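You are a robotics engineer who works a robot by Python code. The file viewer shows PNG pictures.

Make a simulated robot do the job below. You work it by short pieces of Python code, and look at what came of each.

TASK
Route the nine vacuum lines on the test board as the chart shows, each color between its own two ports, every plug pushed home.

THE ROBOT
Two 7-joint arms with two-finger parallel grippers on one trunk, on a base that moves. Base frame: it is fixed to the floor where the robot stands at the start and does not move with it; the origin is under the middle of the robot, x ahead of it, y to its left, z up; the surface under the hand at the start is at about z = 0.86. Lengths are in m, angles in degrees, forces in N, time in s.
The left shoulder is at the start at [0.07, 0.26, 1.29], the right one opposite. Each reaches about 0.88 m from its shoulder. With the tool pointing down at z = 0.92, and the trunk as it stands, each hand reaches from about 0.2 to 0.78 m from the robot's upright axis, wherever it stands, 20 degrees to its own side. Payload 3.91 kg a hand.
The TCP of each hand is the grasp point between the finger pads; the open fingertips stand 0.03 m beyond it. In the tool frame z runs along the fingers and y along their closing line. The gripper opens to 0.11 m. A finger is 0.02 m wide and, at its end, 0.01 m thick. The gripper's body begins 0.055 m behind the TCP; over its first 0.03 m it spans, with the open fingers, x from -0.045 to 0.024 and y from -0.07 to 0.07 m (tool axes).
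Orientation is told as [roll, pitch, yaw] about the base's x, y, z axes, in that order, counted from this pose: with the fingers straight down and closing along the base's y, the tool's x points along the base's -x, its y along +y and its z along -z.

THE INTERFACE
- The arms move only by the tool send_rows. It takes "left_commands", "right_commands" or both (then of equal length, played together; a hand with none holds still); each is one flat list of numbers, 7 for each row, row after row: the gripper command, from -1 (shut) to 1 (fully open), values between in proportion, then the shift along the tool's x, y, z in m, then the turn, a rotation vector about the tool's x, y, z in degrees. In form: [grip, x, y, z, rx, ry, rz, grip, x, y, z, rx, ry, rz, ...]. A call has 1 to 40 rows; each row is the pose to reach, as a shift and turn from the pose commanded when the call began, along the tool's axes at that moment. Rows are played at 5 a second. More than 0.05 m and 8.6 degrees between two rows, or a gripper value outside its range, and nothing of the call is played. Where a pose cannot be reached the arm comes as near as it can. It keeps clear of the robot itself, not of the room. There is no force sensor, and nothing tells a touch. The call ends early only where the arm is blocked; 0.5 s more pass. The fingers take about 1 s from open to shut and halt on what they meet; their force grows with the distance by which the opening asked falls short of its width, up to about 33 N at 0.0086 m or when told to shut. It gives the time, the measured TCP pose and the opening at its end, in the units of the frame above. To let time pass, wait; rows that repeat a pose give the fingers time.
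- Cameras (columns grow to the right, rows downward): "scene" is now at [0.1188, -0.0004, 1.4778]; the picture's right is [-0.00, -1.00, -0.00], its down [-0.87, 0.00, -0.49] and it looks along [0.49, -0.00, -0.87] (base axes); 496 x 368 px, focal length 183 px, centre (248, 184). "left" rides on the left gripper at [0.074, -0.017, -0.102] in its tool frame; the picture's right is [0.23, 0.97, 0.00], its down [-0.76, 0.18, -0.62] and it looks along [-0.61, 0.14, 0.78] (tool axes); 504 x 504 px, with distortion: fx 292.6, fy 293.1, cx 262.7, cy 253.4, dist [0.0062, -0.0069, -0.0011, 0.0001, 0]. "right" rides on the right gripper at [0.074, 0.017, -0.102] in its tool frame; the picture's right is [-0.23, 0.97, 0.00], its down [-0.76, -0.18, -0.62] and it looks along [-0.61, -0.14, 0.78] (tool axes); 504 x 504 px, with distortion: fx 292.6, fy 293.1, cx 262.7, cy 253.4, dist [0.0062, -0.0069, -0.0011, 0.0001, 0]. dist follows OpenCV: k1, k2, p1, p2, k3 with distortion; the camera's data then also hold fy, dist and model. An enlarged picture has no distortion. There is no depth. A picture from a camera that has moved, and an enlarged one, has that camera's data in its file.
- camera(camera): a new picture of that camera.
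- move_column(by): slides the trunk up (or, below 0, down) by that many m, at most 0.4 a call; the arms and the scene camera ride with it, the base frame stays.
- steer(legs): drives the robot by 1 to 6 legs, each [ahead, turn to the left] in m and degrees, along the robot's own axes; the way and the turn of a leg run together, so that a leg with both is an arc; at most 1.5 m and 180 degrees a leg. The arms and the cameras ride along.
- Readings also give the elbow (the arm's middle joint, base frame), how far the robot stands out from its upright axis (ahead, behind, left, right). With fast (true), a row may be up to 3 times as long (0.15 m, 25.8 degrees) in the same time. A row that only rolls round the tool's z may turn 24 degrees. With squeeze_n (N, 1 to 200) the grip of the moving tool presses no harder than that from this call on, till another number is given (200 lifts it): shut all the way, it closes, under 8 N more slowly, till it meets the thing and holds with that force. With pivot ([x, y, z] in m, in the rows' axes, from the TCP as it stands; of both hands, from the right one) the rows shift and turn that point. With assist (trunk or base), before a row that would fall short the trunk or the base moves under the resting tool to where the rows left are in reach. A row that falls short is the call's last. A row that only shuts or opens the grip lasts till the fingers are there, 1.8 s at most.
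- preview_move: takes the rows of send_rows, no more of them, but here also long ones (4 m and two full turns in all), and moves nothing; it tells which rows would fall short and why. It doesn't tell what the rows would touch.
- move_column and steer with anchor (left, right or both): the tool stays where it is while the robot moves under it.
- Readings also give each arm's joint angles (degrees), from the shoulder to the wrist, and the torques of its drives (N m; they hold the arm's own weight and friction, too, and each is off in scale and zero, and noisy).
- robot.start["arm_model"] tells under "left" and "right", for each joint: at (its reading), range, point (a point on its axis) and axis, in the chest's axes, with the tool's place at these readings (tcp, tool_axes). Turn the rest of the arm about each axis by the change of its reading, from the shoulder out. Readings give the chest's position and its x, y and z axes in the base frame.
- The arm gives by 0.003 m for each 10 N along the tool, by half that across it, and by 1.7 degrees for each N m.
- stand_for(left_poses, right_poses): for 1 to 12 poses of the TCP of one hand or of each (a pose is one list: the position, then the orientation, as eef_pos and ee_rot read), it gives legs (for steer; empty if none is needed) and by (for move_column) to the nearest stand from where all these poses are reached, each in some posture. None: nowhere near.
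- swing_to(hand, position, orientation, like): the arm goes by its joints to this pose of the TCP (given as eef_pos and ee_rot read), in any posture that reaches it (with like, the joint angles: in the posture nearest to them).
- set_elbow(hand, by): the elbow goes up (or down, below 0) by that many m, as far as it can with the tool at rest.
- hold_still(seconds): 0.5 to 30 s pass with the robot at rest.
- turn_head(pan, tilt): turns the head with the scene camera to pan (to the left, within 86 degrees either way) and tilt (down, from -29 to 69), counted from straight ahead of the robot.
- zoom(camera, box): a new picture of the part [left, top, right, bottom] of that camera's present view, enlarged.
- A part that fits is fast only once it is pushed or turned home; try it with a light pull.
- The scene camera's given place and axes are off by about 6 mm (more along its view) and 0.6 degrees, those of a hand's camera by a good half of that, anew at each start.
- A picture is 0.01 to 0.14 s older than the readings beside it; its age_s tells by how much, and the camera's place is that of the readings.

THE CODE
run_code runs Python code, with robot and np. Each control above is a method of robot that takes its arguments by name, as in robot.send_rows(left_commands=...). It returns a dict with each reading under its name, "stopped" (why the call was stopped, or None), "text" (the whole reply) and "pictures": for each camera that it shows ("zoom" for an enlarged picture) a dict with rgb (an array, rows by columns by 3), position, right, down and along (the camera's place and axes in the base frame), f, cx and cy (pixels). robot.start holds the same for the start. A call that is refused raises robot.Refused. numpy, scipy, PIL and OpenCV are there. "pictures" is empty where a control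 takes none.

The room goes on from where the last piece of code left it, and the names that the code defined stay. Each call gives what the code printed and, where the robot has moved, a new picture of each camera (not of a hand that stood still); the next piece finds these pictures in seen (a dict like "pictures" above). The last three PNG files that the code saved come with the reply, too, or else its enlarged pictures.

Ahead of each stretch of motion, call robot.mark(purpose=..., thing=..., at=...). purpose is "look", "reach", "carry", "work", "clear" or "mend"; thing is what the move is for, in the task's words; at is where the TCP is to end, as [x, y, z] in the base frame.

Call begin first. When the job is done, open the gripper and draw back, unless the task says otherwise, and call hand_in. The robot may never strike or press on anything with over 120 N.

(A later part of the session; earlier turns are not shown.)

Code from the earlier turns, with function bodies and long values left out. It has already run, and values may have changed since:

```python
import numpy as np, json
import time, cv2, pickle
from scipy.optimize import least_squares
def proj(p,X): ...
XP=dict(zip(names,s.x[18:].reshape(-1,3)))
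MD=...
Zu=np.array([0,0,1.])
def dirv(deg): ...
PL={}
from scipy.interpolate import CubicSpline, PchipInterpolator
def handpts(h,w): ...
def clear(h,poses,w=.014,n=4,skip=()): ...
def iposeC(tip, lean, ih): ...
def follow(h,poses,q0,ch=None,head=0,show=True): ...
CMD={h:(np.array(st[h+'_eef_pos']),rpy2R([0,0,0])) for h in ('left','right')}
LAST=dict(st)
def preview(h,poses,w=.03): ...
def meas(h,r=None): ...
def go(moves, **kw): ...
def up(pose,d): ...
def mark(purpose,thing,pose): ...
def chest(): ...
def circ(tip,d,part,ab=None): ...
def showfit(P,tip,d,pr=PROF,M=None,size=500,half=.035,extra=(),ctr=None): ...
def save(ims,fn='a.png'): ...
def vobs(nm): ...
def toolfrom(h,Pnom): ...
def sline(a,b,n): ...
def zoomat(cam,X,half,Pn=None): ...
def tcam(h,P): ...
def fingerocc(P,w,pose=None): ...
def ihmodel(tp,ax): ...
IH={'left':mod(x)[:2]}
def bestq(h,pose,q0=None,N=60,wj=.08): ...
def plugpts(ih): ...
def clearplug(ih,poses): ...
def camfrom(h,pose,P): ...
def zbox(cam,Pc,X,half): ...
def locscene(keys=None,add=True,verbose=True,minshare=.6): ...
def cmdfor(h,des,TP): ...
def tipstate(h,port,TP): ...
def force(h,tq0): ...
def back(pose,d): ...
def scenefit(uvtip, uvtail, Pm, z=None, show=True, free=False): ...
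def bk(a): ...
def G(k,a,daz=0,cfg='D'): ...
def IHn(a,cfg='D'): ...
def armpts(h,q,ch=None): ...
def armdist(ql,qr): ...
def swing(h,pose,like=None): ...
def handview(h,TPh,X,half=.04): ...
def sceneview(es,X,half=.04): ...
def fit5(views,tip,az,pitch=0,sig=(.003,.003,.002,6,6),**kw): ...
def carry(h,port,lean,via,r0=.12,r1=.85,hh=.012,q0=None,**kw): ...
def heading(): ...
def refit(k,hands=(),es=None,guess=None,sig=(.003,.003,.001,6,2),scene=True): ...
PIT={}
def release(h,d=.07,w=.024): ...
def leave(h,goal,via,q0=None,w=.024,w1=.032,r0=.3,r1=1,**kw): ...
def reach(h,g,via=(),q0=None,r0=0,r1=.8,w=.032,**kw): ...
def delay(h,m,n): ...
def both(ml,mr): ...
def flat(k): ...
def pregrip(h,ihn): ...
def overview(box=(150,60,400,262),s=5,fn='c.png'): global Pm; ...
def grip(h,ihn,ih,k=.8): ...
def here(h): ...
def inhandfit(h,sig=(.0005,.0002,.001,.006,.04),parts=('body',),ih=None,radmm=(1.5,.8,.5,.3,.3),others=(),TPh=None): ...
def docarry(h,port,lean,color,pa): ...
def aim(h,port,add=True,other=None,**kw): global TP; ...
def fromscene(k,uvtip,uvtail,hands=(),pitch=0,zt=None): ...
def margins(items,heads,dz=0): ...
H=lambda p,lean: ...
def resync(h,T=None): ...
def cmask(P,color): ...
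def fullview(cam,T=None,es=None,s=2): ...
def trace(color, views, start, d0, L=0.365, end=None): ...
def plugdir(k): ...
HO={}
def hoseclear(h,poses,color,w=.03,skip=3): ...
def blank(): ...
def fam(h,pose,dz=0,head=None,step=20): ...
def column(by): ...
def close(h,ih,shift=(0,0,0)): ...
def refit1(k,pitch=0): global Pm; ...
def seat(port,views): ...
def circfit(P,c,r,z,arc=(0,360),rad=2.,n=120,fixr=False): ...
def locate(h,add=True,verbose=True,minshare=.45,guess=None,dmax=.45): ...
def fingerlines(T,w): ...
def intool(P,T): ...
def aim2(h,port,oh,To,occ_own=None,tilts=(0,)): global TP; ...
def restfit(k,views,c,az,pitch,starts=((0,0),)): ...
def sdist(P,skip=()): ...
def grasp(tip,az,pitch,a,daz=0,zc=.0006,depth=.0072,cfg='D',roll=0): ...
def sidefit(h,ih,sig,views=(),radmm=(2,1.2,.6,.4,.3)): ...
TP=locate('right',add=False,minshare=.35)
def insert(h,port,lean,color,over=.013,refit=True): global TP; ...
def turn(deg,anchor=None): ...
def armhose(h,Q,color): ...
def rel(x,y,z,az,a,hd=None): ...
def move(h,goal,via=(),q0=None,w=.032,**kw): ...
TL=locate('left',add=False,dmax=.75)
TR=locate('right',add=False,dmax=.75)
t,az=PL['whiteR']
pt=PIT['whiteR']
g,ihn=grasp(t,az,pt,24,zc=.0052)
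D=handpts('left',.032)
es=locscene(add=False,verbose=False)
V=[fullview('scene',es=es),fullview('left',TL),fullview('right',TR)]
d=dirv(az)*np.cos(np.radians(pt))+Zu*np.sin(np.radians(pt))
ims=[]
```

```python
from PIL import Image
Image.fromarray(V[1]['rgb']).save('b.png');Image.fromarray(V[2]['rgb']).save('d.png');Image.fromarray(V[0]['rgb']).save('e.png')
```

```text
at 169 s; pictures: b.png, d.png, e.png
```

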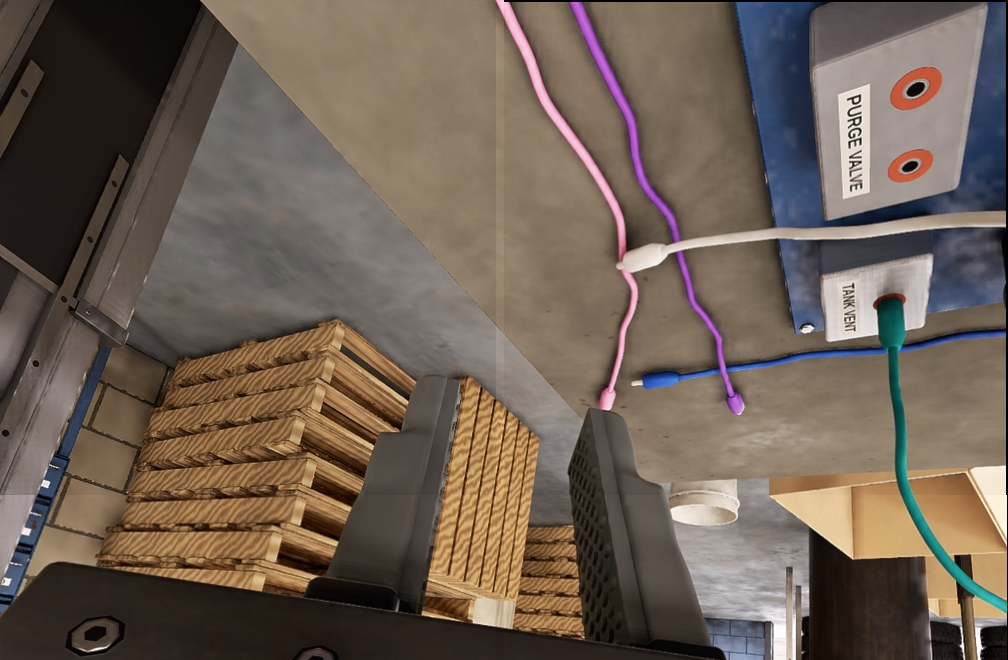

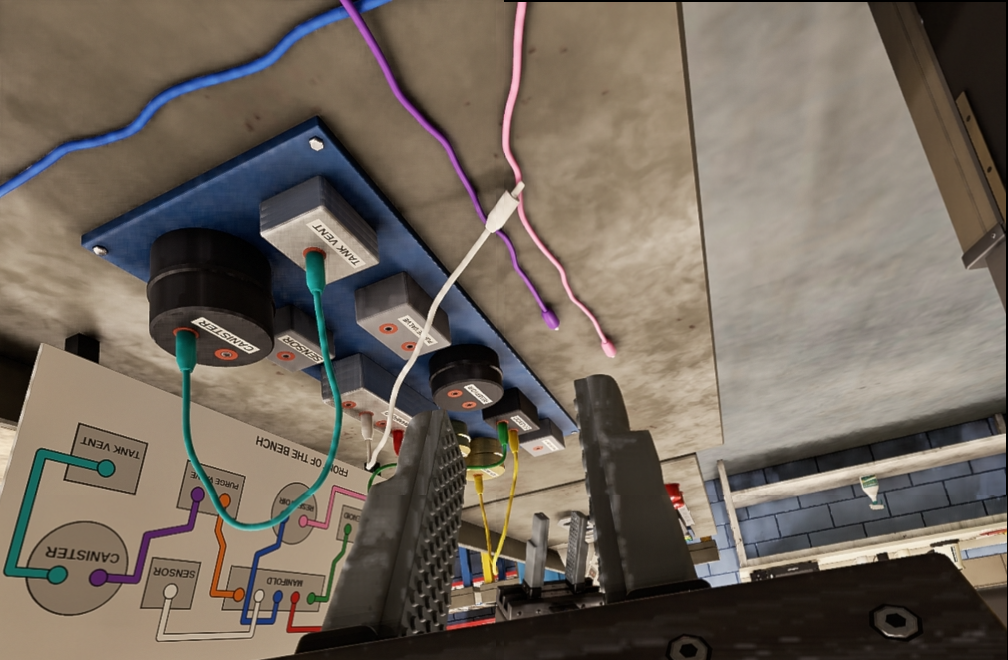

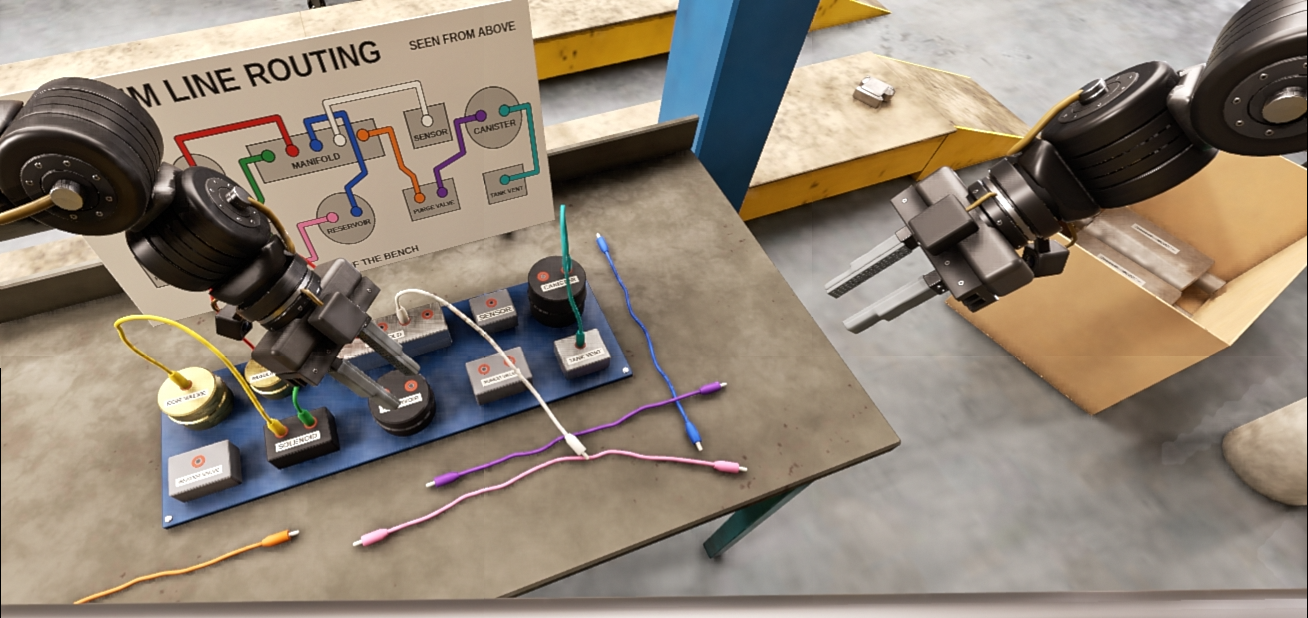

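```python
def polyhose(views,polys,start,end,n=36):
    # 3-D chain whose projections lie on the picked polylines
    from scipy.spatial import cKDTree
    Ts=[]
    for pl in polys:
        pl=np.array(pl,float);L=np.r_[0,np.cumsum(np.linalg.norm(np.diff(pl,axis=0),axis=1))];s=np.linspace(0,L[-1],1500)
        Ts.append(PchipInterpolator(L,pl)(s))
    s=np.linspace(0,1,n)[:,None];X0=start+(end-start)*s+np.sin(np.pi*s**1.6)*[0,0,.06]
    tr=[cKDTree(x) for x in Ts]
    def rs(x):
        X=np.vstack([start,x.reshape(-1,3),end]);r=[]
        for v,T_,k in zip(views,Ts,tr):
            uv=proj(v,X);dd,i=k.query(uv);dep=(X-v['position'])@v['along'];w=((i>0)&(i<1499))*dep/v['f']*1000
            r.append(((uv-T_[i])*w[:,None]).ravel())
        seg=np.linalg.norm(np.diff(X,axis=0),axis=1)
        return np.concatenate(r+[(np.diff(X,2,axis=0)*600).ravel(),(seg-seg.mean())*2000])
    so=least_squares(rs,X0[1:-1].ravel(),x_scale=.01,max_nfev=60);X=np.vstack([start,so.x.reshape(-1,3),end])
    print('polyhose cost',round(so.cost,1),'len',np.linalg.norm(np.diff(X,axis=0),axis=1).sum().round(3));return X
HO['white']=polyhose([V[0],V[2]],[[(566,434),(545,405),(520,378),(497,353),(470,325),(445,302),(425,292),(408,290),(398,296),(400,306)],[(490,230),(460,268),(437,300),(424,338),(400,378),(389,410),(386,440),(374,463),(368,467),(369,438)]],t-.046*d,XP['m4']+[0,0,.034])
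print(HO['white'][::3].round(3))
for a in (18,20,22,24):
    g,ihn=grasp(t,az,pt,a,zc=.0052);print(a,hoseclear('left',[g],'white',.032))
g,ihn=grasp(t,az,pt,22,zc=.0052)
m=reach('left',g,via=[[.36,-.15,1.02]],q0=[66,4,-107,77,-56,2,26],r1=.8)
print(hoseclear('left',m[0],'white',.032),armhose('left',m[2],'white'),[armhose('left',m[2],c) for c in ('yellow','red','green')]);print(here('left'))
```

```text
polyhose cost 164.9 len 0.349
[[ 0.362 -0.211  0.881]
 [ 0.386 -0.208  0.892]
 [ 0.412 -0.202  0.901]
 [ 0.437 -0.193  0.914]
 [ 0.46  -0.183  0.93 ]
 [ 0.486 -0.175  0.942]
 [ 0.511 -0.166  0.956]
 [ 0.529 -0.156  0.976]
 [ 0.545 -0.145  0.994]
 [ 0.569 -0.132  0.998]
 [ 0.593 -0.114  0.992]
 [ 0.607 -0.096  0.967]]
18 {'finger': 27, 'body': 48, 'cam': 29, 'wrist': 76}
20 {'finger': 26, 'body': 46, 'cam': 24, 'wrist': 72}
22 {'finger': 25, 'body': 43, 'cam': 20, 'wrist': 67}
24 {'finger': 25, 'body': 41, 'cam': 15, 'wrist': 63}
reach left 12 margin 26 [  67.    3. -107.   77.  -57.    2.   26.] every row is in reach
  follow left: n 12, max err 0.0000, min margin 21@0, max step 7, end [  68    3 -108   77  -56    2   27] elbow [0.49 0.02 1.25]
  finger-table 60mm@8, finger-board 79mm@8, finger-tank 80mm@8, body-plug_tank 85mm@8 | finger-table 9mm@0, cam-purge 48mm@0, body-tank 51mm@0, finger-board 57mm@0
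{'finger': 25, 'body': 43, 'cam': 20, 'wrist': 67} 91 [167, 126, 210]
[ 0.41327347 -0.04495804  1.08951687]
at 169 s; pictures: scene
```

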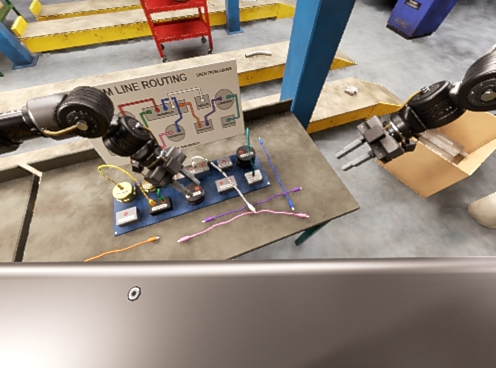

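```python
for a in (22,25):
  g_,ihn_=grasp(t,az,pt,a,zc=.0052)
  for lean in (150,160,171,180,190):
    ip=iposeC(XP['sen']-[0,0,.012],lean,ihn_);q,mg=bestq('left',ip,q0=[60,20,-90,90,-40,-50,-70])
    print(a,lean,q.round(),round(mg),clear('left',[ip],.024),hoseclear('left',[ip],'teal',.024))
```

```text
22 150 [  60.   20. -106.   86.   -8.  -63.  -69.] 41 finger-sen 3mm@0, body-purge 26mm@0, finger-can 31mm@0, finger-board 34mm@0 {'finger': 99, 'body': 63, 'cam': 112, 'wrist': 78}
22 160 [  59.   15. -102.   82.  -21.  -71.  -53.] 38 finger-sen 3mm@0, body-purge 26mm@0, finger-can 28mm@0, finger-board 34mm@0 {'finger': 89, 'body': 49, 'cam': 101, 'wrist': 55}
22 171 [ 57.   9. -95.  75. -42. -77. -34.] 32 finger-sen 3mm@0, body-can 25mm@0, finger-can 25mm@0, body-purge 26mm@0 {'finger': 79, 'body': 32, 'cam': 89, 'wrist': 30}
22 180 [ 51.   7. -85.  71. -31. -85. -46.] 30 finger-sen 3mm@0, body-can 13mm@0, finger-can 21mm@0, body-purge 26mm@0 {'finger': 74, 'body': 19, 'cam': 79, 'wrist': 10}
22 190 [ 49.   2. -79.  63. -33. -90. -43.] 25 finger-sen 3mm@0, body-can 7mm@0, finger-can 13mm@0, body-purge 26mm@0 {'finger': 72, 'body': 20, 'cam': 69, 'wrist': 3}
25 150 [  59.   20. -101.   86.  -16.  -62.  -66.] 43 finger-sen 3mm@0, finger-can 31mm@0, body-purge 31mm@0, finger-board 34mm@0 {'finger': 99, 'body': 62, 'cam': 112, 'wrist': 73}
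25 160 [ 59.  15. -98.  82. -30. -69. -49.] 38 finger-sen 3mm@0, finger-can 28mm@0, body-purge 31mm@0, finger-board 34mm@0 {'finger': 89, 'body': 49, 'cam': 102, 'wrist': 51}
25 171 [ 52.  11. -86.  77. -32. -78. -51.] 34 finger-sen 3mm@0, finger-can 25mm@0, body-can 26mm@0, body-purge 31mm@0 {'finger': 80, 'body': 32, 'cam': 92, 'wrist': 26}
25 180 [ 50.   7. -80.  70. -37. -84. -45.] 30 finger-sen 3mm@0, body-can 14mm@0, finger-can 21mm@0, body-purge 31mm@0 {'finger': 75, 'body': 21, 'cam': 83, 'wrist': 10}
25 190 [ 48.   2. -75.  64. -33. -90. -47.] 25 finger-sen 3mm@0, body-can 10mm@0, finger-can 13mm@0, body-purge 31mm@0 {'finger': 73, 'body': 20, 'cam': 73, 'wrist': -2}
at 169 s; pictures: none, as the robot has not moved
```

```python
g,ihn=grasp(t,az,pt,23,zc=.0052)
m=reach('left',g,via=[[.36,-.15,1.02]],q0=[66,4,-107,77,-56,2,26],r1=.8)
mark('reach','white line free plug',g);go({'left':m[:2]})
ih,im=pregrip('left',ihn);print(ihn,ih);save([im])
```

```text
reach left 12 margin 27 [  67.    4. -106.   76.  -57.    2.   25.] every row is in reach
  follow left: n 12, max err 0.0000, min margin 21@0, max step 7, end [  68    4 -107   76  -56    3   26] elbow [0.49 0.02 1.25]
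  finger-table 60mm@8, finger-board 79mm@8, finger-tank 80mm@8, body-plug_tank 84mm@8 | finger-table 9mm@0, cam-purge 46mm@0, body-tank 50mm@0, finger-board 56mm@0
left t 172.0 pos [ 0.3516 -0.2116  0.8993] err mm [-0.6  2.5 -1.3] deg [ 0.59  0.27 -0.35] open 0.0313 q [  66    4 -105   76  -58    2   24] chest z 1.4001 stopped None
inhand change axial,y,e2 [-1.25  2.24  0.91] tilt [ 0.55 -0.75] sd [0.23 0.03 0.09] [0.08 0.15]
(array([-1.76939947e-02, -1.39154847e-17,  4.43242094e-02]), array([-7.58817150e-01, -3.97780360e-17,  6.51303718e-01])) (array([-0.01710407,  0.00249358,  0.04308463]), array([-0.75017527,  0.00954331,  0.66117017]))
at 172 s; pictures: scene, left, a.png
```

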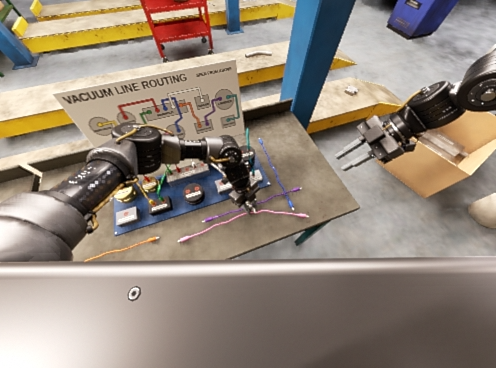

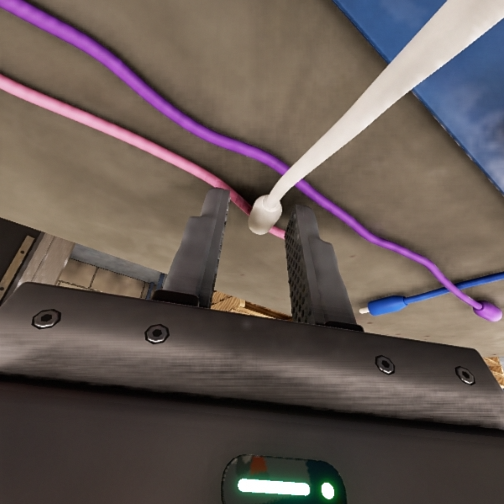

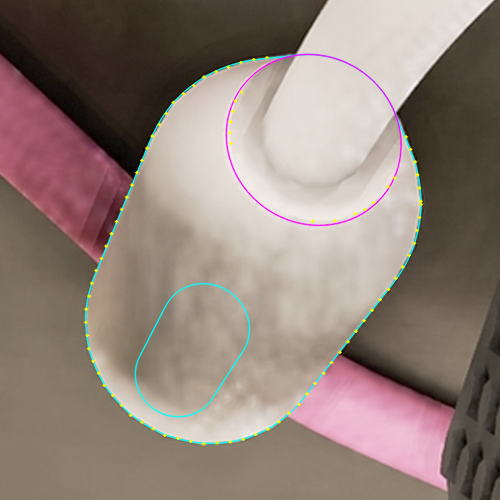

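```python
im=grip('left',ihn,ih);save([im]);print(IH['left'])
s0=here('left');print(s0)
pa=carry('left','sen',158,[s0+[.004,0,.05],[.43,-.205,1.0],[.54,-.205,1.0]],r0=.12,r1=.85,hh=.007,q0=[59,17,-100,84,-25,-67,-55])
print(preview('left',pa+[up(pa[-1],-.032)],0),hoseclear('left',pa,'teal',.014))
```

```text
shift mm [ 1.2 -1.5  1. ]
left t 172.7 pos [ 0.3525 -0.2141  0.9003] err mm [-0.9  1.5 -1.3] deg [ 0.59  0.27 -0.35] open 0.012 q [  66    4 -105   75  -58    3   24] chest z 1.4001 stopped None
inhand change axial,y,e2 [ 0.02 -0.15 -0.57] tilt [0.05 0.09] sd [0.24 0.04 0.09] [0.17 0.18]
(array([-0.01696985, -0.00012491,  0.04434505]), array([-0.75120419,  0.00091508,  0.66006926]))
[ 0.34395904 -0.21829314  0.87855381]
carry 17 margin 41 [ 58.  18. -95.  86. -25. -71. -58.] every row is in reach
  follow left: n 17, max err 0.0000, min margin 22@12, max step 11, end [  69   12 -110   84  -41  -65  -28] elbow [0.51 0.08 1.25]
 hand finger-sen 22mm@14, finger-can 35mm@14, body-purge 48mm@14, finger-man 52mm@14
 plug [11, 30, 56, 78, 85, 87, 83, 76, 70, 69, 68, 67, 61, 53, 32, 13, 6]
 home finger-sen 2mm@0, body-purge 28mm@0, finger-can 33mm@0, finger-board 34mm@0
every row is in reach {'finger': 57, 'body': 41, 'cam': 94, 'wrist': 33}
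at 173 s; pictures: scene, left, a.png
```

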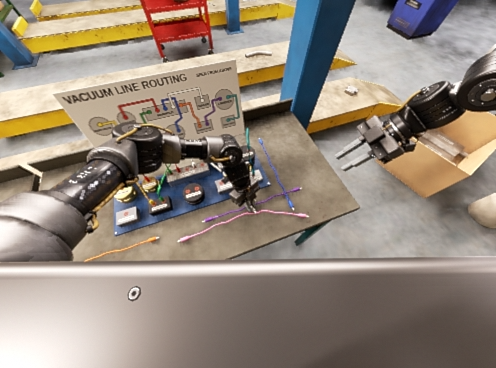

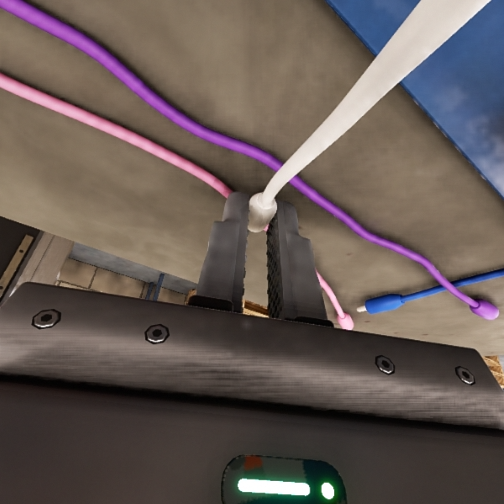

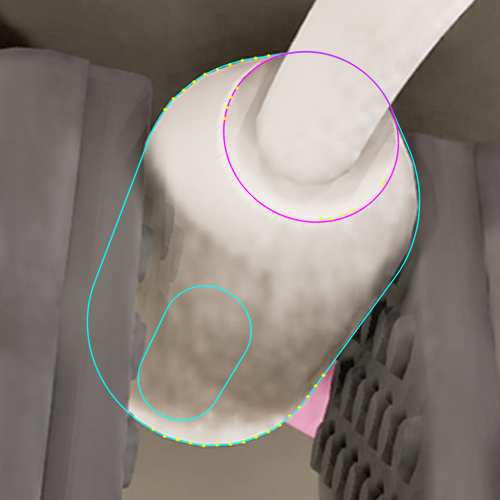

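```python
docarry('left','sen',158,'white',pa)
aim('left','sen',other='right')
```

```text
left t 176.5 pos [ 0.5783 -0.2065  0.9469] err mm [-1.6 -1.1 -2.5] deg [0.09 0.18 0.02] open 0.012 q [  77    4 -126   84  -47  -57   -6] chest z 1.3979 stopped None
locate left true-cmd mm [-2.11 -0.13 -2.05] deg [ 0.11 -0.01 -0.07] m5(1.00,0.1) c1(1.00,0.1) c2(0.68,0.2)
inhand change axial,y,e2 [ 0.02  0.05 -0.13] tilt [-0.19  0.55] sd [0.15 0.03 0.06] [0.13 0.12]
tip-port mm [-2.22  0.01  4.92] axis tilt deg [-0.43  0.49]
at 177 s; pictures: scene, left, a.png
```

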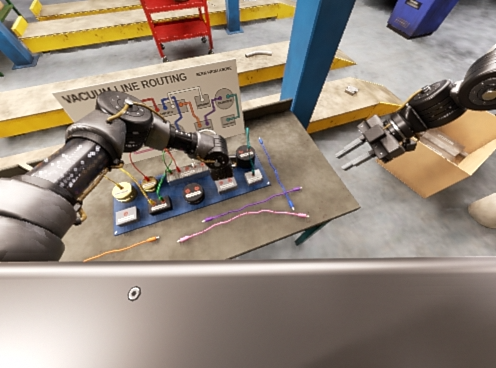

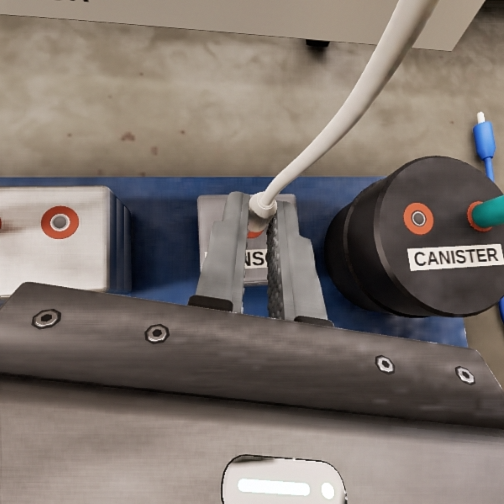

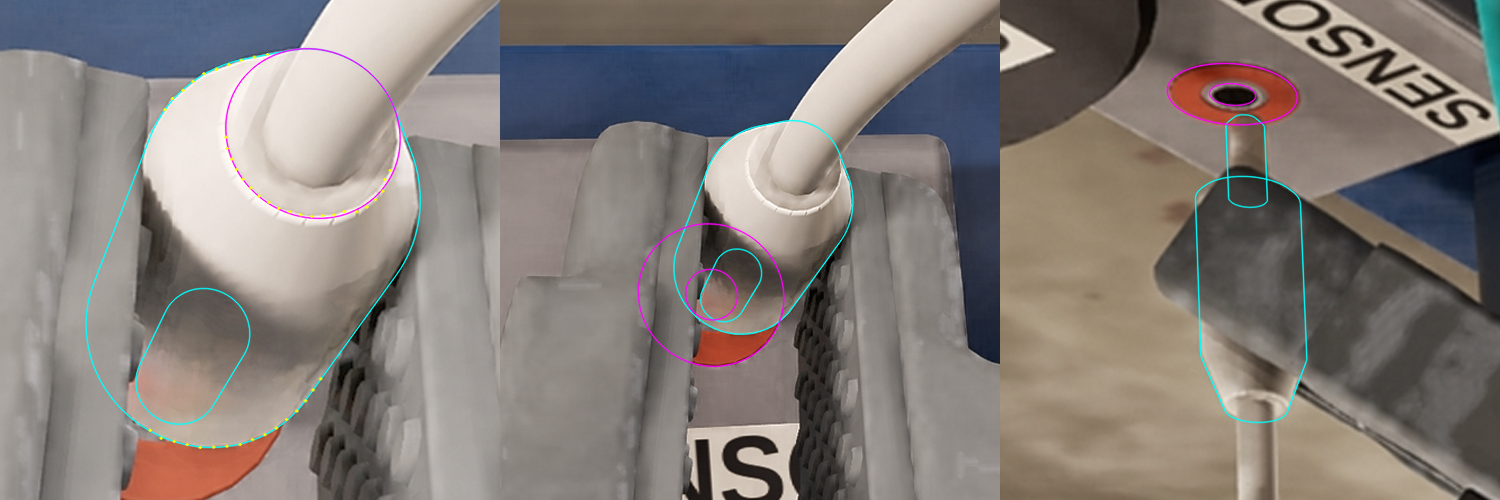

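```python
print(preview('left',[up(CMD['left'],-.015),up(CMD['left'],-.032)],0))
ok=insert('left','sen',158,'white');print(ok)
TR=locate('right',add=False,verbose=False,dmax=.75)
t_,d_=TP[0]+TP[1]@IH['left'][0],TP[1]@IH['left'][1]
save([showfit(handview('right',TR,XP['sen']+[0,0,.02]),t_,d_,extra=[circ(XP['sen'],Zu,[(0,.00845)])])])
```

```text
every row is in reach
left t 178.2 pos [ 0.5803 -0.2053  0.9288] err mm [-1.5 -0.1  9.8] deg [-0.51 -1.22 -0.19] open 0.012 q [  74    5 -128   80  -40  -59  -12] chest z 1.4002 stopped None
tip-port mm [  0.23  -0.21 -12.03] axis tilt deg [ 1.24 -0.51]
force [-1.   3.6 36. ]
left t 179.0 pos [ 0.5807 -0.2053  0.9313] err mm [-1.1 -0.1 -3.9] deg [ 0.28  0.4  -0.44] open 0.012 q [  75    5 -126   81  -42  -58  -12] chest z 1.3986 stopped None
locate left true-cmd mm [-1.6  -0.3  -4.72] deg [ 0.12 -0.02 -0.  ] m5(0.99,0.0) c1(1.00,0.0)
inhand change axial,y,e2 [0.01 0.02 0.01] tilt [-0.07  0.1 ] sd [0.15 0.03 0.06] [0.12 0.12]
tip-port mm [  0.13  -0.06 -11.86] axis tilt deg [-0.45  0.39]
force [-0.2 -3.2 -9.1]
True
at 179 s; pictures: scene, left, a.png
```

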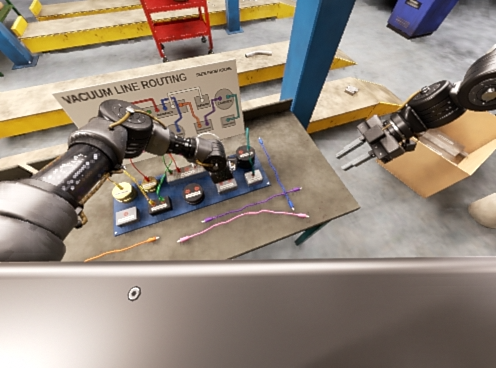

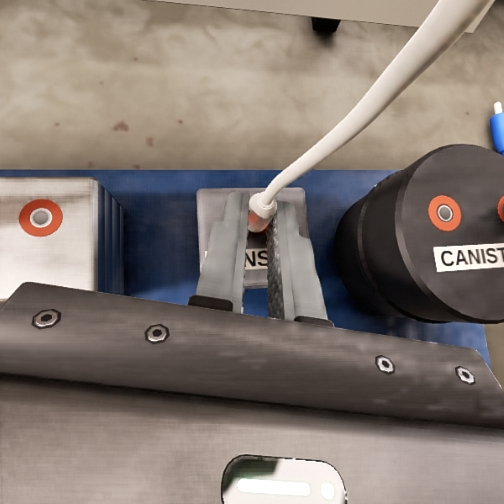

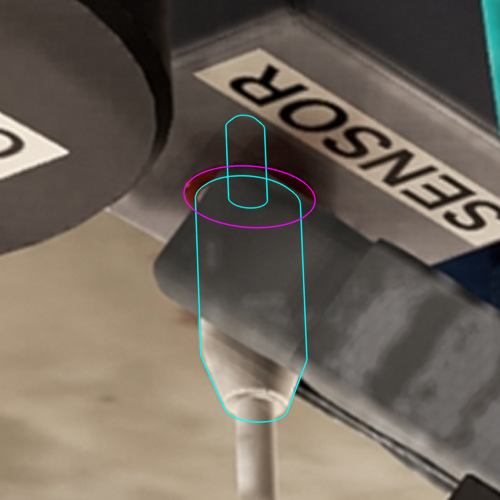

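```python
overview((90,90,400,266),4)
i1=refit1('purpleR');
try: save([i1] if not isinstance(i1,list) else i1)
except Exception as e: print(e)
t,az=PL['purpleR']
for a in (42,46):
    g,ihn=grasp(t,az,0,a);q,mg=bestq('left',g,q0=[50,25,-90,105,-40,-15,45]);print(a,g[0].round(3),q.round(),round(mg),clear('left',[g],.032))
g,ihn=grasp(t,az,0,44)
for lean in (120,130,140,150,160):
    ip=iposeC(XP['c1']-[0,0,.012],lean,ihn);q,mg=bestq('left',ip,q0=[60,20,-90,90,-40,-50,-70])
    print(lean,q.round(),round(mg),clear('left',[ip],.024),hoseclear('left',[ip],'teal',.024))
```

```text
purpleR [ 0.3214 -0.4622  0.867 ] -101.3 moved mm [ 0.1 -0.   0.4]
42 [ 0.33 -0.42  0.89] [ 51. -10. -92.  54. -27. -16.  57.] 13 finger-table 1mm@0, cam-table 41mm@0, body-table 54mm@0, body-board 55mm@0
46 [ 0.33  -0.419  0.889] [ 47.  -8. -88.  55. -24. -15.  50.] 15 finger-table 1mm@0, cam-table 31mm@0, body-board 49mm@0, body-table 50mm@0
120 [ 59.  20. -90.  83. -21. -38. -93.] 43 finger-can 3mm@0, finger-plug_c2 16mm@0, finger-plug_sen 46mm@0, finger-sen 54mm@0 {'finger': 31, 'body': 17, 'cam': 43, 'wrist': 46}
130 [ 59.  17. -90.  84. -22. -49. -85.] 40 finger-can 3mm@0, finger-plug_c2 13mm@0, finger-plug_sen 47mm@0, finger-sen 53mm@0 {'finger': 28, 'body': 3, 'cam': 39, 'wrist': 30}
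140 [ 59.  14. -91.  83. -25. -58. -73.] 37 finger-can 3mm@0, finger-plug_c2 10mm@0, finger-plug_sen 49mm@0, finger-sen 52mm@0 {'finger': 26, 'body': -1, 'cam': 35, 'wrist': 14}
150 [ 61.   9. -92.  79. -36. -64. -56.] 32 finger-can 3mm@0, finger-plug_c2 8mm@0, body-plug_tank 47mm@0, finger-sen 52mm@0 {'finger': 26, 'body': 0, 'cam': 28, 'wrist': 3}
160 [ 56.   5. -83.  74. -37. -74. -56.] 28 finger-can 3mm@0, finger-plug_c2 8mm@0, body-plug_tank 45mm@0, finger-sen 52mm@0 {'finger': 26, 'body': -1, 'cam': 19, 'wrist': 3}
at 179 s; pictures: c.png, a.png
```

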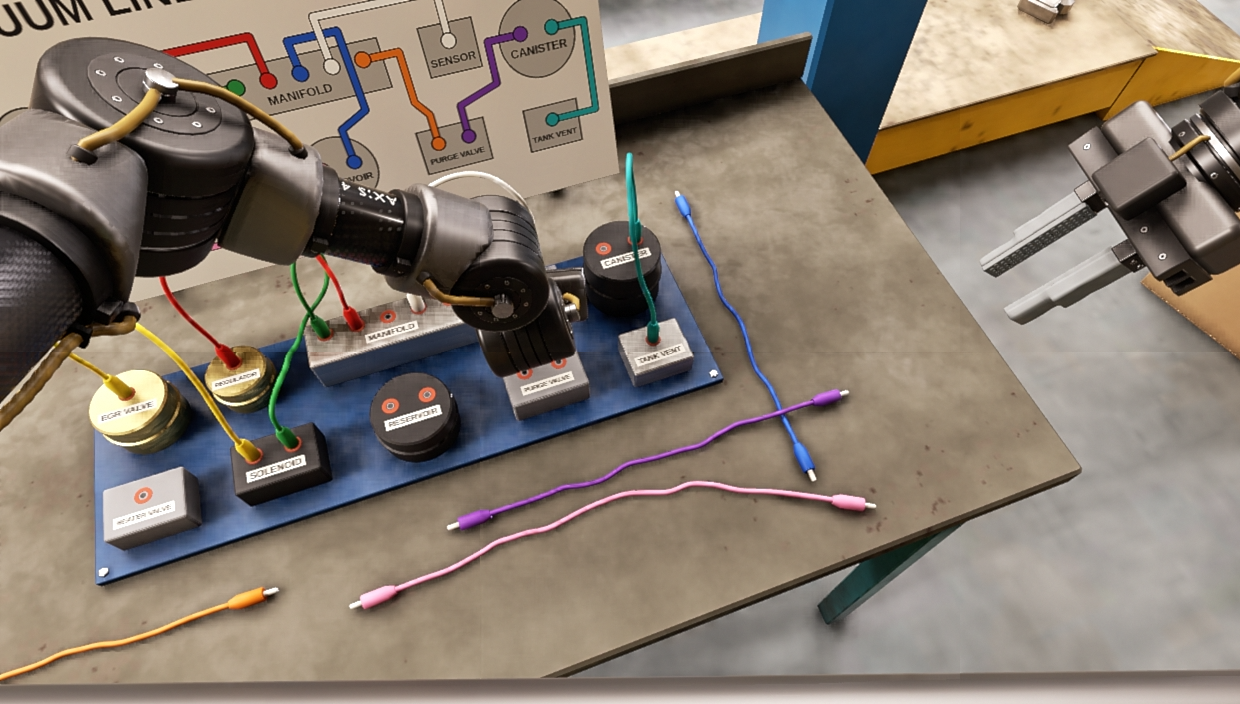

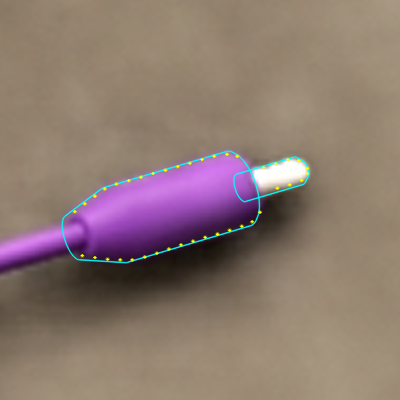

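```python
TL=locate('left',add=False,verbose=False,guess=meas('left'))
es=locscene(add=False,verbose=False)
V=[fullview('scene',es=es),fullview('left',TL),fullview('right',TR)]
Image.fromarray(V[1]['rgb']).save('b.png');Image.fromarray(V[2]['rgb']).save('d.png');Image.fromarray(V[0]['rgb']).save('e.png')
```

```text
at 179 s; pictures: b.png, d.png, e.png
```

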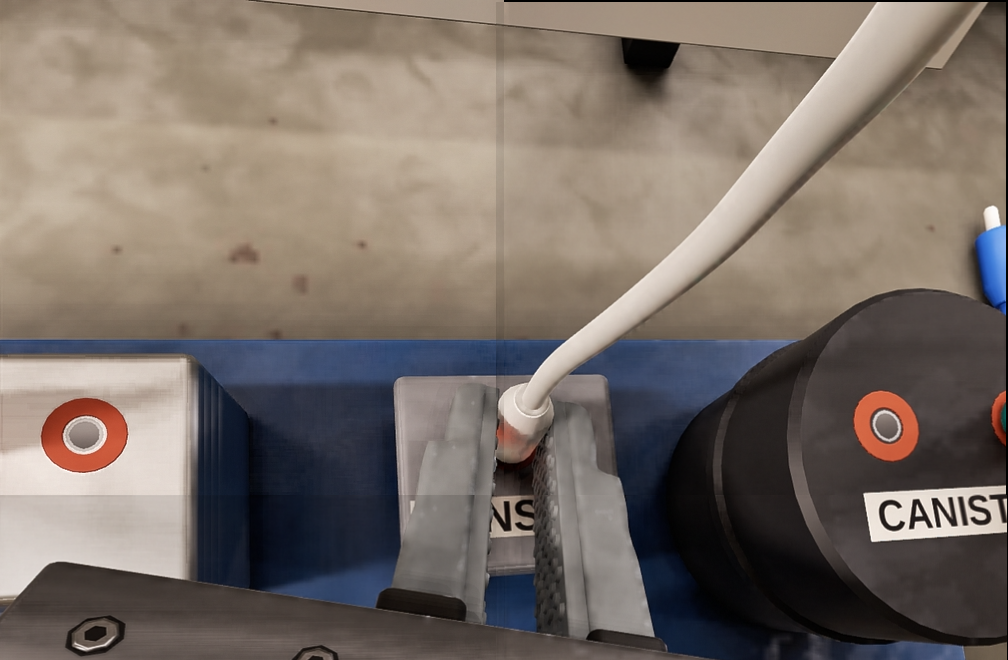

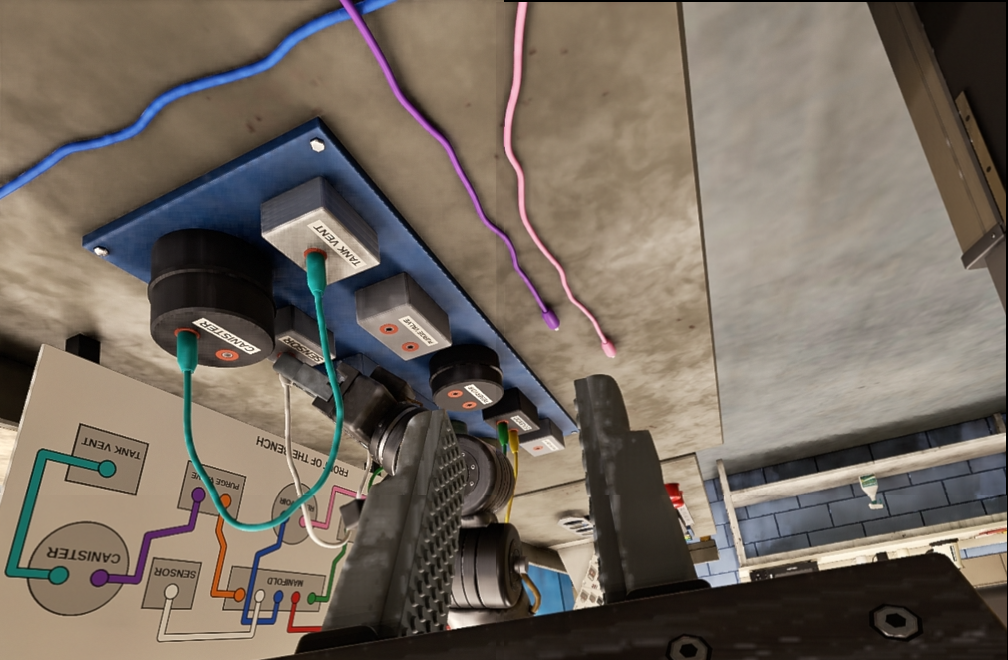

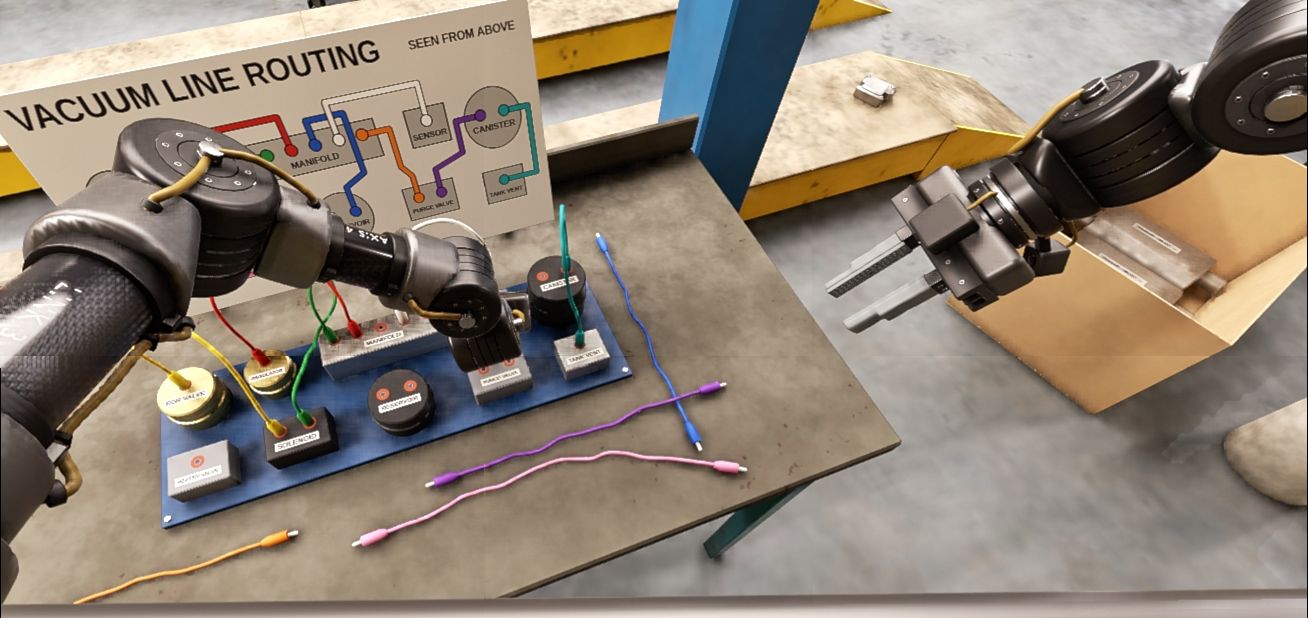

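```python
def arch(p,q,L=.365,n=36):
    A=XP[p]+[0,0,.034];B=XP[q]+[0,0,.034];s=np.linspace(0,1,200)[:,None]
    for k in np.linspace(.02,.4,200):
        X=(1-s)**3*A+3*(1-s)**2*s*(A+[0,0,k])+3*(1-s)*s**2*(B+[0,0,k])+s**3*B
        l=np.r_[0,np.cumsum(np.linalg.norm(np.diff(X,axis=0),axis=1))]
        if l[-1]>=L:break
    return np.stack([np.interp(np.linspace(0,l[-1],n),l,X[:,i]) for i in range(3)],1)
HO['white']=arch('sen','m4')
im=V[2]['rgb'].copy()
for u in proj(V[2],HO['white']): cv2.circle(im,tuple(int(x) for x in u),2,(255,0,0),-1)
for u in proj(V[2],HO['teal']): cv2.circle(im,tuple(int(x) for x in u),2,(255,255,0),-1)
im2=V[0]['rgb'].copy()
for u in proj(V[0],HO['white']): cv2.circle(im2,tuple(int(x) for x in u),2,(255,0,0),-1)
save([im[200:600,100:500],im2[100:500,300:700]])
for a in (40,44,48):
  g,ihn=grasp(t,az,0,a)
  for lean in (120,126,132,138,144):
    ip=[iposeC(XP['c1']+[0,0,z],lean,ihn) for z in (-.012,.007,.03)]
    print(a,lean,hoseclear('left',ip,'white',.024),hoseclear('left',ip,'teal',.024))
```

```text
40 120 {'finger': 32, 'body': 4, 'cam': 51, 'wrist': 43} {'finger': 29, 'body': 8, 'cam': 48, 'wrist': 50}
40 126 {'finger': 37, 'body': 11, 'cam': 57, 'wrist': 54} {'finger': 27, 'body': 3, 'cam': 45, 'wrist': 40}
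40 132 {'finger': 42, 'body': 18, 'cam': 62, 'wrist': 64} {'finger': 26, 'body': -2, 'cam': 42, 'wrist': 30}
40 138 {'finger': 46, 'body': 24, 'cam': 67, 'wrist': 74} {'finger': 24, 'body': -1, 'cam': 39, 'wrist': 20}
40 144 {'finger': 49, 'body': 31, 'cam': 71, 'wrist': 84} {'finger': 23, 'body': 0, 'cam': 35, 'wrist': 10}
44 120 {'finger': 32, 'body': 4, 'cam': 55, 'wrist': 39} {'finger': 30, 'body': 6, 'cam': 43, 'wrist': 46}
44 126 {'finger': 37, 'body': 11, 'cam': 59, 'wrist': 50} {'finger': 28, 'body': 0, 'cam': 41, 'wrist': 36}
44 132 {'finger': 42, 'body': 18, 'cam': 65, 'wrist': 60} {'finger': 26, 'body': -1, 'cam': 38, 'wrist': 27}
44 138 {'finger': 46, 'body': 23, 'cam': 69, 'wrist': 70} {'finger': 24, 'body': -1, 'cam': 35, 'wrist': 17}
44 144 {'finger': 49, 'body': 30, 'cam': 72, 'wrist': 80} {'finger': 23, 'body': 1, 'cam': 33, 'wrist': 8}
48 120 {'finger': 33, 'body': 5, 'cam': 60, 'wrist': 35} {'finger': 30, 'body': 4, 'cam': 39, 'wrist': 42}
48 126 {'finger': 38, 'body': 11, 'cam': 63, 'wrist': 46} {'finger': 28, 'body': -1, 'cam': 37, 'wrist': 32}
48 132 {'finger': 42, 'body': 17, 'cam': 67, 'wrist': 56} {'finger': 26, 'body': -1, 'cam': 36, 'wrist': 22}
48 138 {'finger': 46, 'body': 23, 'cam': 71, 'wrist': 66} {'finger': 25, 'body': -1, 'cam': 34, 'wrist': 13}
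48 144 {'finger': 49, 'body': 28, 'cam': 73, 'wrist': 76} {'finger': 23, 'body': -1, 'cam': 31, 'wrist': 4}
at 179 s; pictures: a.png
```

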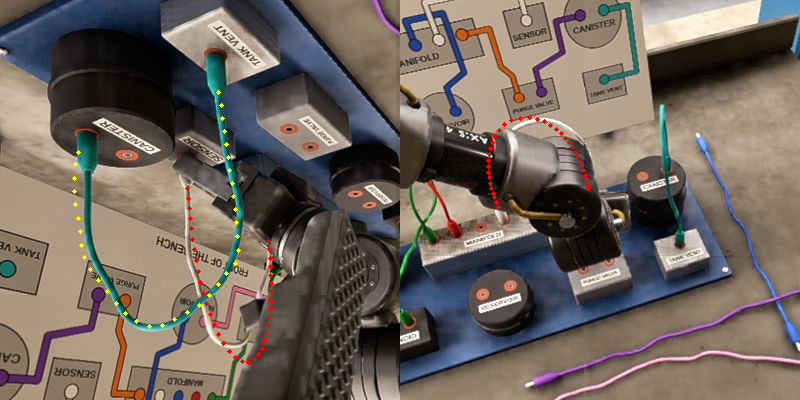

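```python
i1=refit1('purpleL');save([i1] if not isinstance(i1,list) else i1)
t,az=PL['purpleL']
for a in (42,46):
    g,ihn=grasp(t,az,0,a);q,mg=bestq('right',g,q0=[60,20,-95,95,-45,0,50]);print(a,g[0].round(3),q.round(),round(mg),clear('right',[g],.032))
g,ihn=grasp(t,az,0,44)
for lean in (118,123,128,135):
    ip=iposeC(XP['c1']-[0,0,.012],lean,ihn);q,mg=bestq('right',ip,q0=[50,30,-85,95,-30,-70,-60])
    print(lean,None if q is None else q.round(),round(mg),clear('right',[ip],.024),hoseclear('right',[ip],'teal',.024),hoseclear('right',[ip],'white',.024))
fam('right',iposeC(XP['c1']-[0,0,.012],125,ihn))
```

```text
purpleL [ 0.3922 -0.0141  0.867 ] 81.1 moved mm [-0.  -0.1  0.4]
42 [ 0.386 -0.056  0.89 ] [ 51.   3. -95.  76. -42.  -4.  38.] 26 finger-table 1mm@0, body-purge 30mm@0, finger-board 34mm@0, cam-table 41mm@0
46 [ 0.385 -0.057  0.889] [ 49.   4. -93.  75. -41.  -1.  35.] 27 finger-table 1mm@0, body-purge 29mm@0, cam-table 31mm@0, finger-board 33mm@0
118 [ 53. -13. -74.  48. -27. -86. -56.] 10 finger-can 3mm@0, finger-plug_c2 17mm@0, finger-plug_sen 46mm@0, finger-sen 54mm@0 {'finger': 31, 'body': 19, 'cam': 16, 'wrist': 49} {'finger': 30, 'body': 2, 'cam': 82, 'wrist': 35}
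123 [ 53. -10. -76.  53. -30. -85. -55.] 13 finger-can 3mm@0, finger-plug_c2 15mm@0, finger-plug_sen 46mm@0, finger-sen 54mm@0 {'finger': 30, 'body': 13, 'cam': 12, 'wrist': 41} {'finger': 35, 'body': 8, 'cam': 86, 'wrist': 45}
128 [ 52.  -7. -77.  59. -26. -83. -62.] 16 finger-can 3mm@0, finger-plug_c2 14mm@0, finger-plug_sen 46mm@0, finger-sen 53mm@0 {'finger': 28, 'body': 6, 'cam': 8, 'wrist': 33} {'finger': 39, 'body': 13, 'cam': 90, 'wrist': 53}
135 [ 53.  -4. -79.  64. -30. -80. -61.] 19 finger-can 3mm@0, finger-plug_c2 11mm@0, finger-plug_sen 48mm@0, finger-sen 52mm@0 {'finger': 27, 'body': 0, 'cam': 3, 'wrist': 22} {'finger': 44, 'body': 20, 'cam': 96, 'wrist': 66}
   5 [  42  -18  -71   47   54  -75 -139] elbow [ 0.31 -0.12  1.14]
   12 [  45  -11  -78   54   33  -84 -115] elbow [ 0.33 -0.16  1.15]
   15 [ 50  -8 -77  58  -4 -86 -81] elbow [ 0.36 -0.18  1.16]
   14 [ 52  -9 -76  56 -24 -85 -62] elbow [ 0.37 -0.17  1.18]
   11 [ 58 -12 -80  49 -50 -78 -35] elbow [ 0.38 -0.15  1.21]
   6 [ 65 -17 -94  41 -63 -64 -15] elbow [ 0.39 -0.12  1.25]
at 179 s; pictures: a.png
```

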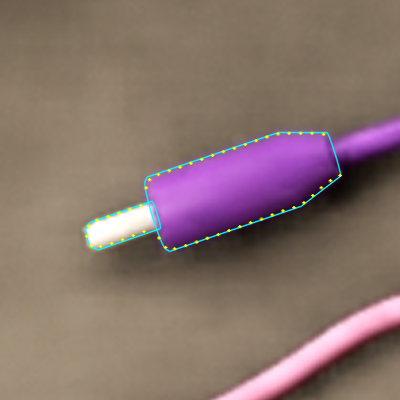

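```python
g,ihn=grasp(t,az,0,43)
pk=rel(.30,.40,1.17,265,50)
print(pk[0],here('left'),here('right'))
ml=leave('left',pk,[[.47,-.13,1.06],[.42,.02,1.14]],q0=[70,50,-90,115,-50,0,50],r0=.25,r1=1)
print([ (c,hoseclear('left',ml[0][4:],c,.032),armhose('left',ml[2],c)) for c in ('white','yellow','red','green','teal')])
mr=reach('right',g,via=[[.31,-.22,1.06]],q0=[50,4,-94,76,-42,-3,37],r1=.8)
print([ (c,hoseclear('right',mr[0],c,.032),armhose('right',mr[2],c)) for c in ('white','teal')])
ml=(ml[0],ml[1],[ml[2][i] for i in range(len(ml[2]))])
for n in (6,9,12): both(ml,delay('right',mr,n))
```

```text
[0.45470396 0.20795266 1.17      ] [ 0.59936869 -0.21226219  0.9189139 ] [ 0.24531402 -0.4475462   1.16000986]
leave left 25 margin 22 [ 71.  95. -81. 122. -58.  42.  30.] every row is in reach
  follow left: n 25, max err 1.0743, min margin 0@9, max step 73, end [-65 -11 113 144  34 -89 -46] elbow [-0.14  0.32  1.25]
  finger-plug_sen 39mm@0, finger-can 41mm@0, finger-sen 43mm@0, finger-man 46mm@0
[('white', {'finger': 37, 'body': 86, 'cam': 70, 'wrist': 119}, 86), ('yellow', {'finger': 128, 'body': 127, 'cam': 133, 'wrist': 171}, 70), ('red', {'finger': 99, 'body': 104, 'cam': 149, 'wrist': 112}, 83), ('green', {'finger': 158, 'body': 199, 'cam': 193, 'wrist': 217}, 102), ('teal', {'finger': 77, 'body': 48, 'cam': 107, 'wrist': 83}, 68)]
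reach right 19 margin 26 [ 50.   3. -93.  75. -42.  -4.  37.] right hand would fall short: row 14, 15, 16, 17, 18, 19 (row 14: the arm would meet the other arm; short by 0.033 m and 1.0 degrees; another posture of the arm reaches the last pose; with assist the robot looks for a place from which the rows are in reach)
  follow right: n 19, max err 0.0000, min margin 19@5, max step 7, end [ 51   3 -95  76 -41  -3  38] elbow [ 0.2  -0.39  1.16]
  finger-res 51mm@15, finger-table 51mm@15, finger-board 56mm@15, body-purge 65mm@15 | finger-table 1mm@0, body-purge 29mm@0, finger-board 34mm@0, cam-table 38mm@0
[('white', {'finger': 203, 'body': 179, 'cam': 237, 'wrist': 165}, 177), ('teal', {'finger': 135, 'body': 100, 'cam': 135, 'wrist': 72}, 69)]
arms apart 0.165 @ 12
arms apart 0.236 @ 14
arms apart 0.262 @ 5
at 179 s; pictures: scene
```

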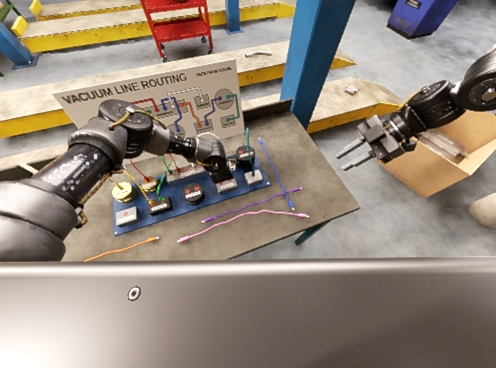

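```python
o=follow('left',ml[0][2:],LAST['left_joint angles'],chest()[0],heading())
for i,x in enumerate(o[:12]): print(i,x[0].round(),round(x[2]))
print(MD['left']['lo'],MD['left']['hi'])
for p in [(.36,.30,1.16,250,45),(.38,.34,1.17,240,40),(.40,.30,1.17,235,35),(.36,.38,1.18,250,35)]:
    pk=rel(*p);q,mg=bestq('left',pk,q0=[70,40,-100,105,-50,0,30]);print(p,pk[0].round(2),q.round(),round(mg))
```

```text
follow left: n 23, max err 0.0000, min margin 0@3, max step 29, end [ 89  95 -97 121 -61  42  29] elbow [0.37 0.53 1.39]
0 [  74.    6. -124.   83.  -43.  -60.  -12.] 23
1 [  74.    8. -120.   87.  -50.  -64.   -9.] 27
2 [  72.    8. -114.   93.  -65.  -68.    1.] 19
3 [  78.    1. -121.  100.  -84.  -63.   30.] 0
4 [  88.   -4. -129.  108.  -83.  -51.   46.] 1
5 [  93.   -3. -128.  115.  -81.  -44.   51.] 3
6 [  97.   -0. -125.  120.  -78.  -37.   54.] 6
7 [ 100.    4. -122.  123.  -74.  -32.   55.] 10
8 [ 102.    9. -120.  126.  -71.  -27.   55.] 13
9 [ 104.   14. -118.  129.  -68.  -22.   56.] 15
10 [ 105.   20. -117.  132.  -65.  -18.   57.] 12
11 [ 106.   26. -115.  134.  -62.  -14.   58.] 10
[ -66.  -23. -147.    2.  -84. -115. -172.] [170. 147. 147. 144.  84. 115. 172.]
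(0.36, 0.3, 1.16, 250, 45) [0.46 0.09 1.16] [ 88.  72. -95. 122. -59.  34.  36.] 22
(0.38, 0.34, 1.17, 240, 40) [0.5  0.12 1.17] [ 103.   67. -110.  113.  -68.   40.   20.] 16
(0.4, 0.3, 1.17, 235, 35) [0.49 0.07 1.17] [ 106.   58. -113.  114.  -64.   36.   24.] 20
(0.36, 0.38, 1.18, 250, 35) [0.5  0.16 1.18] [ 109.   76. -111.  118.  -71.   35.   26.] 13
at 179 s; pictures: none, as the robot has not moved
```

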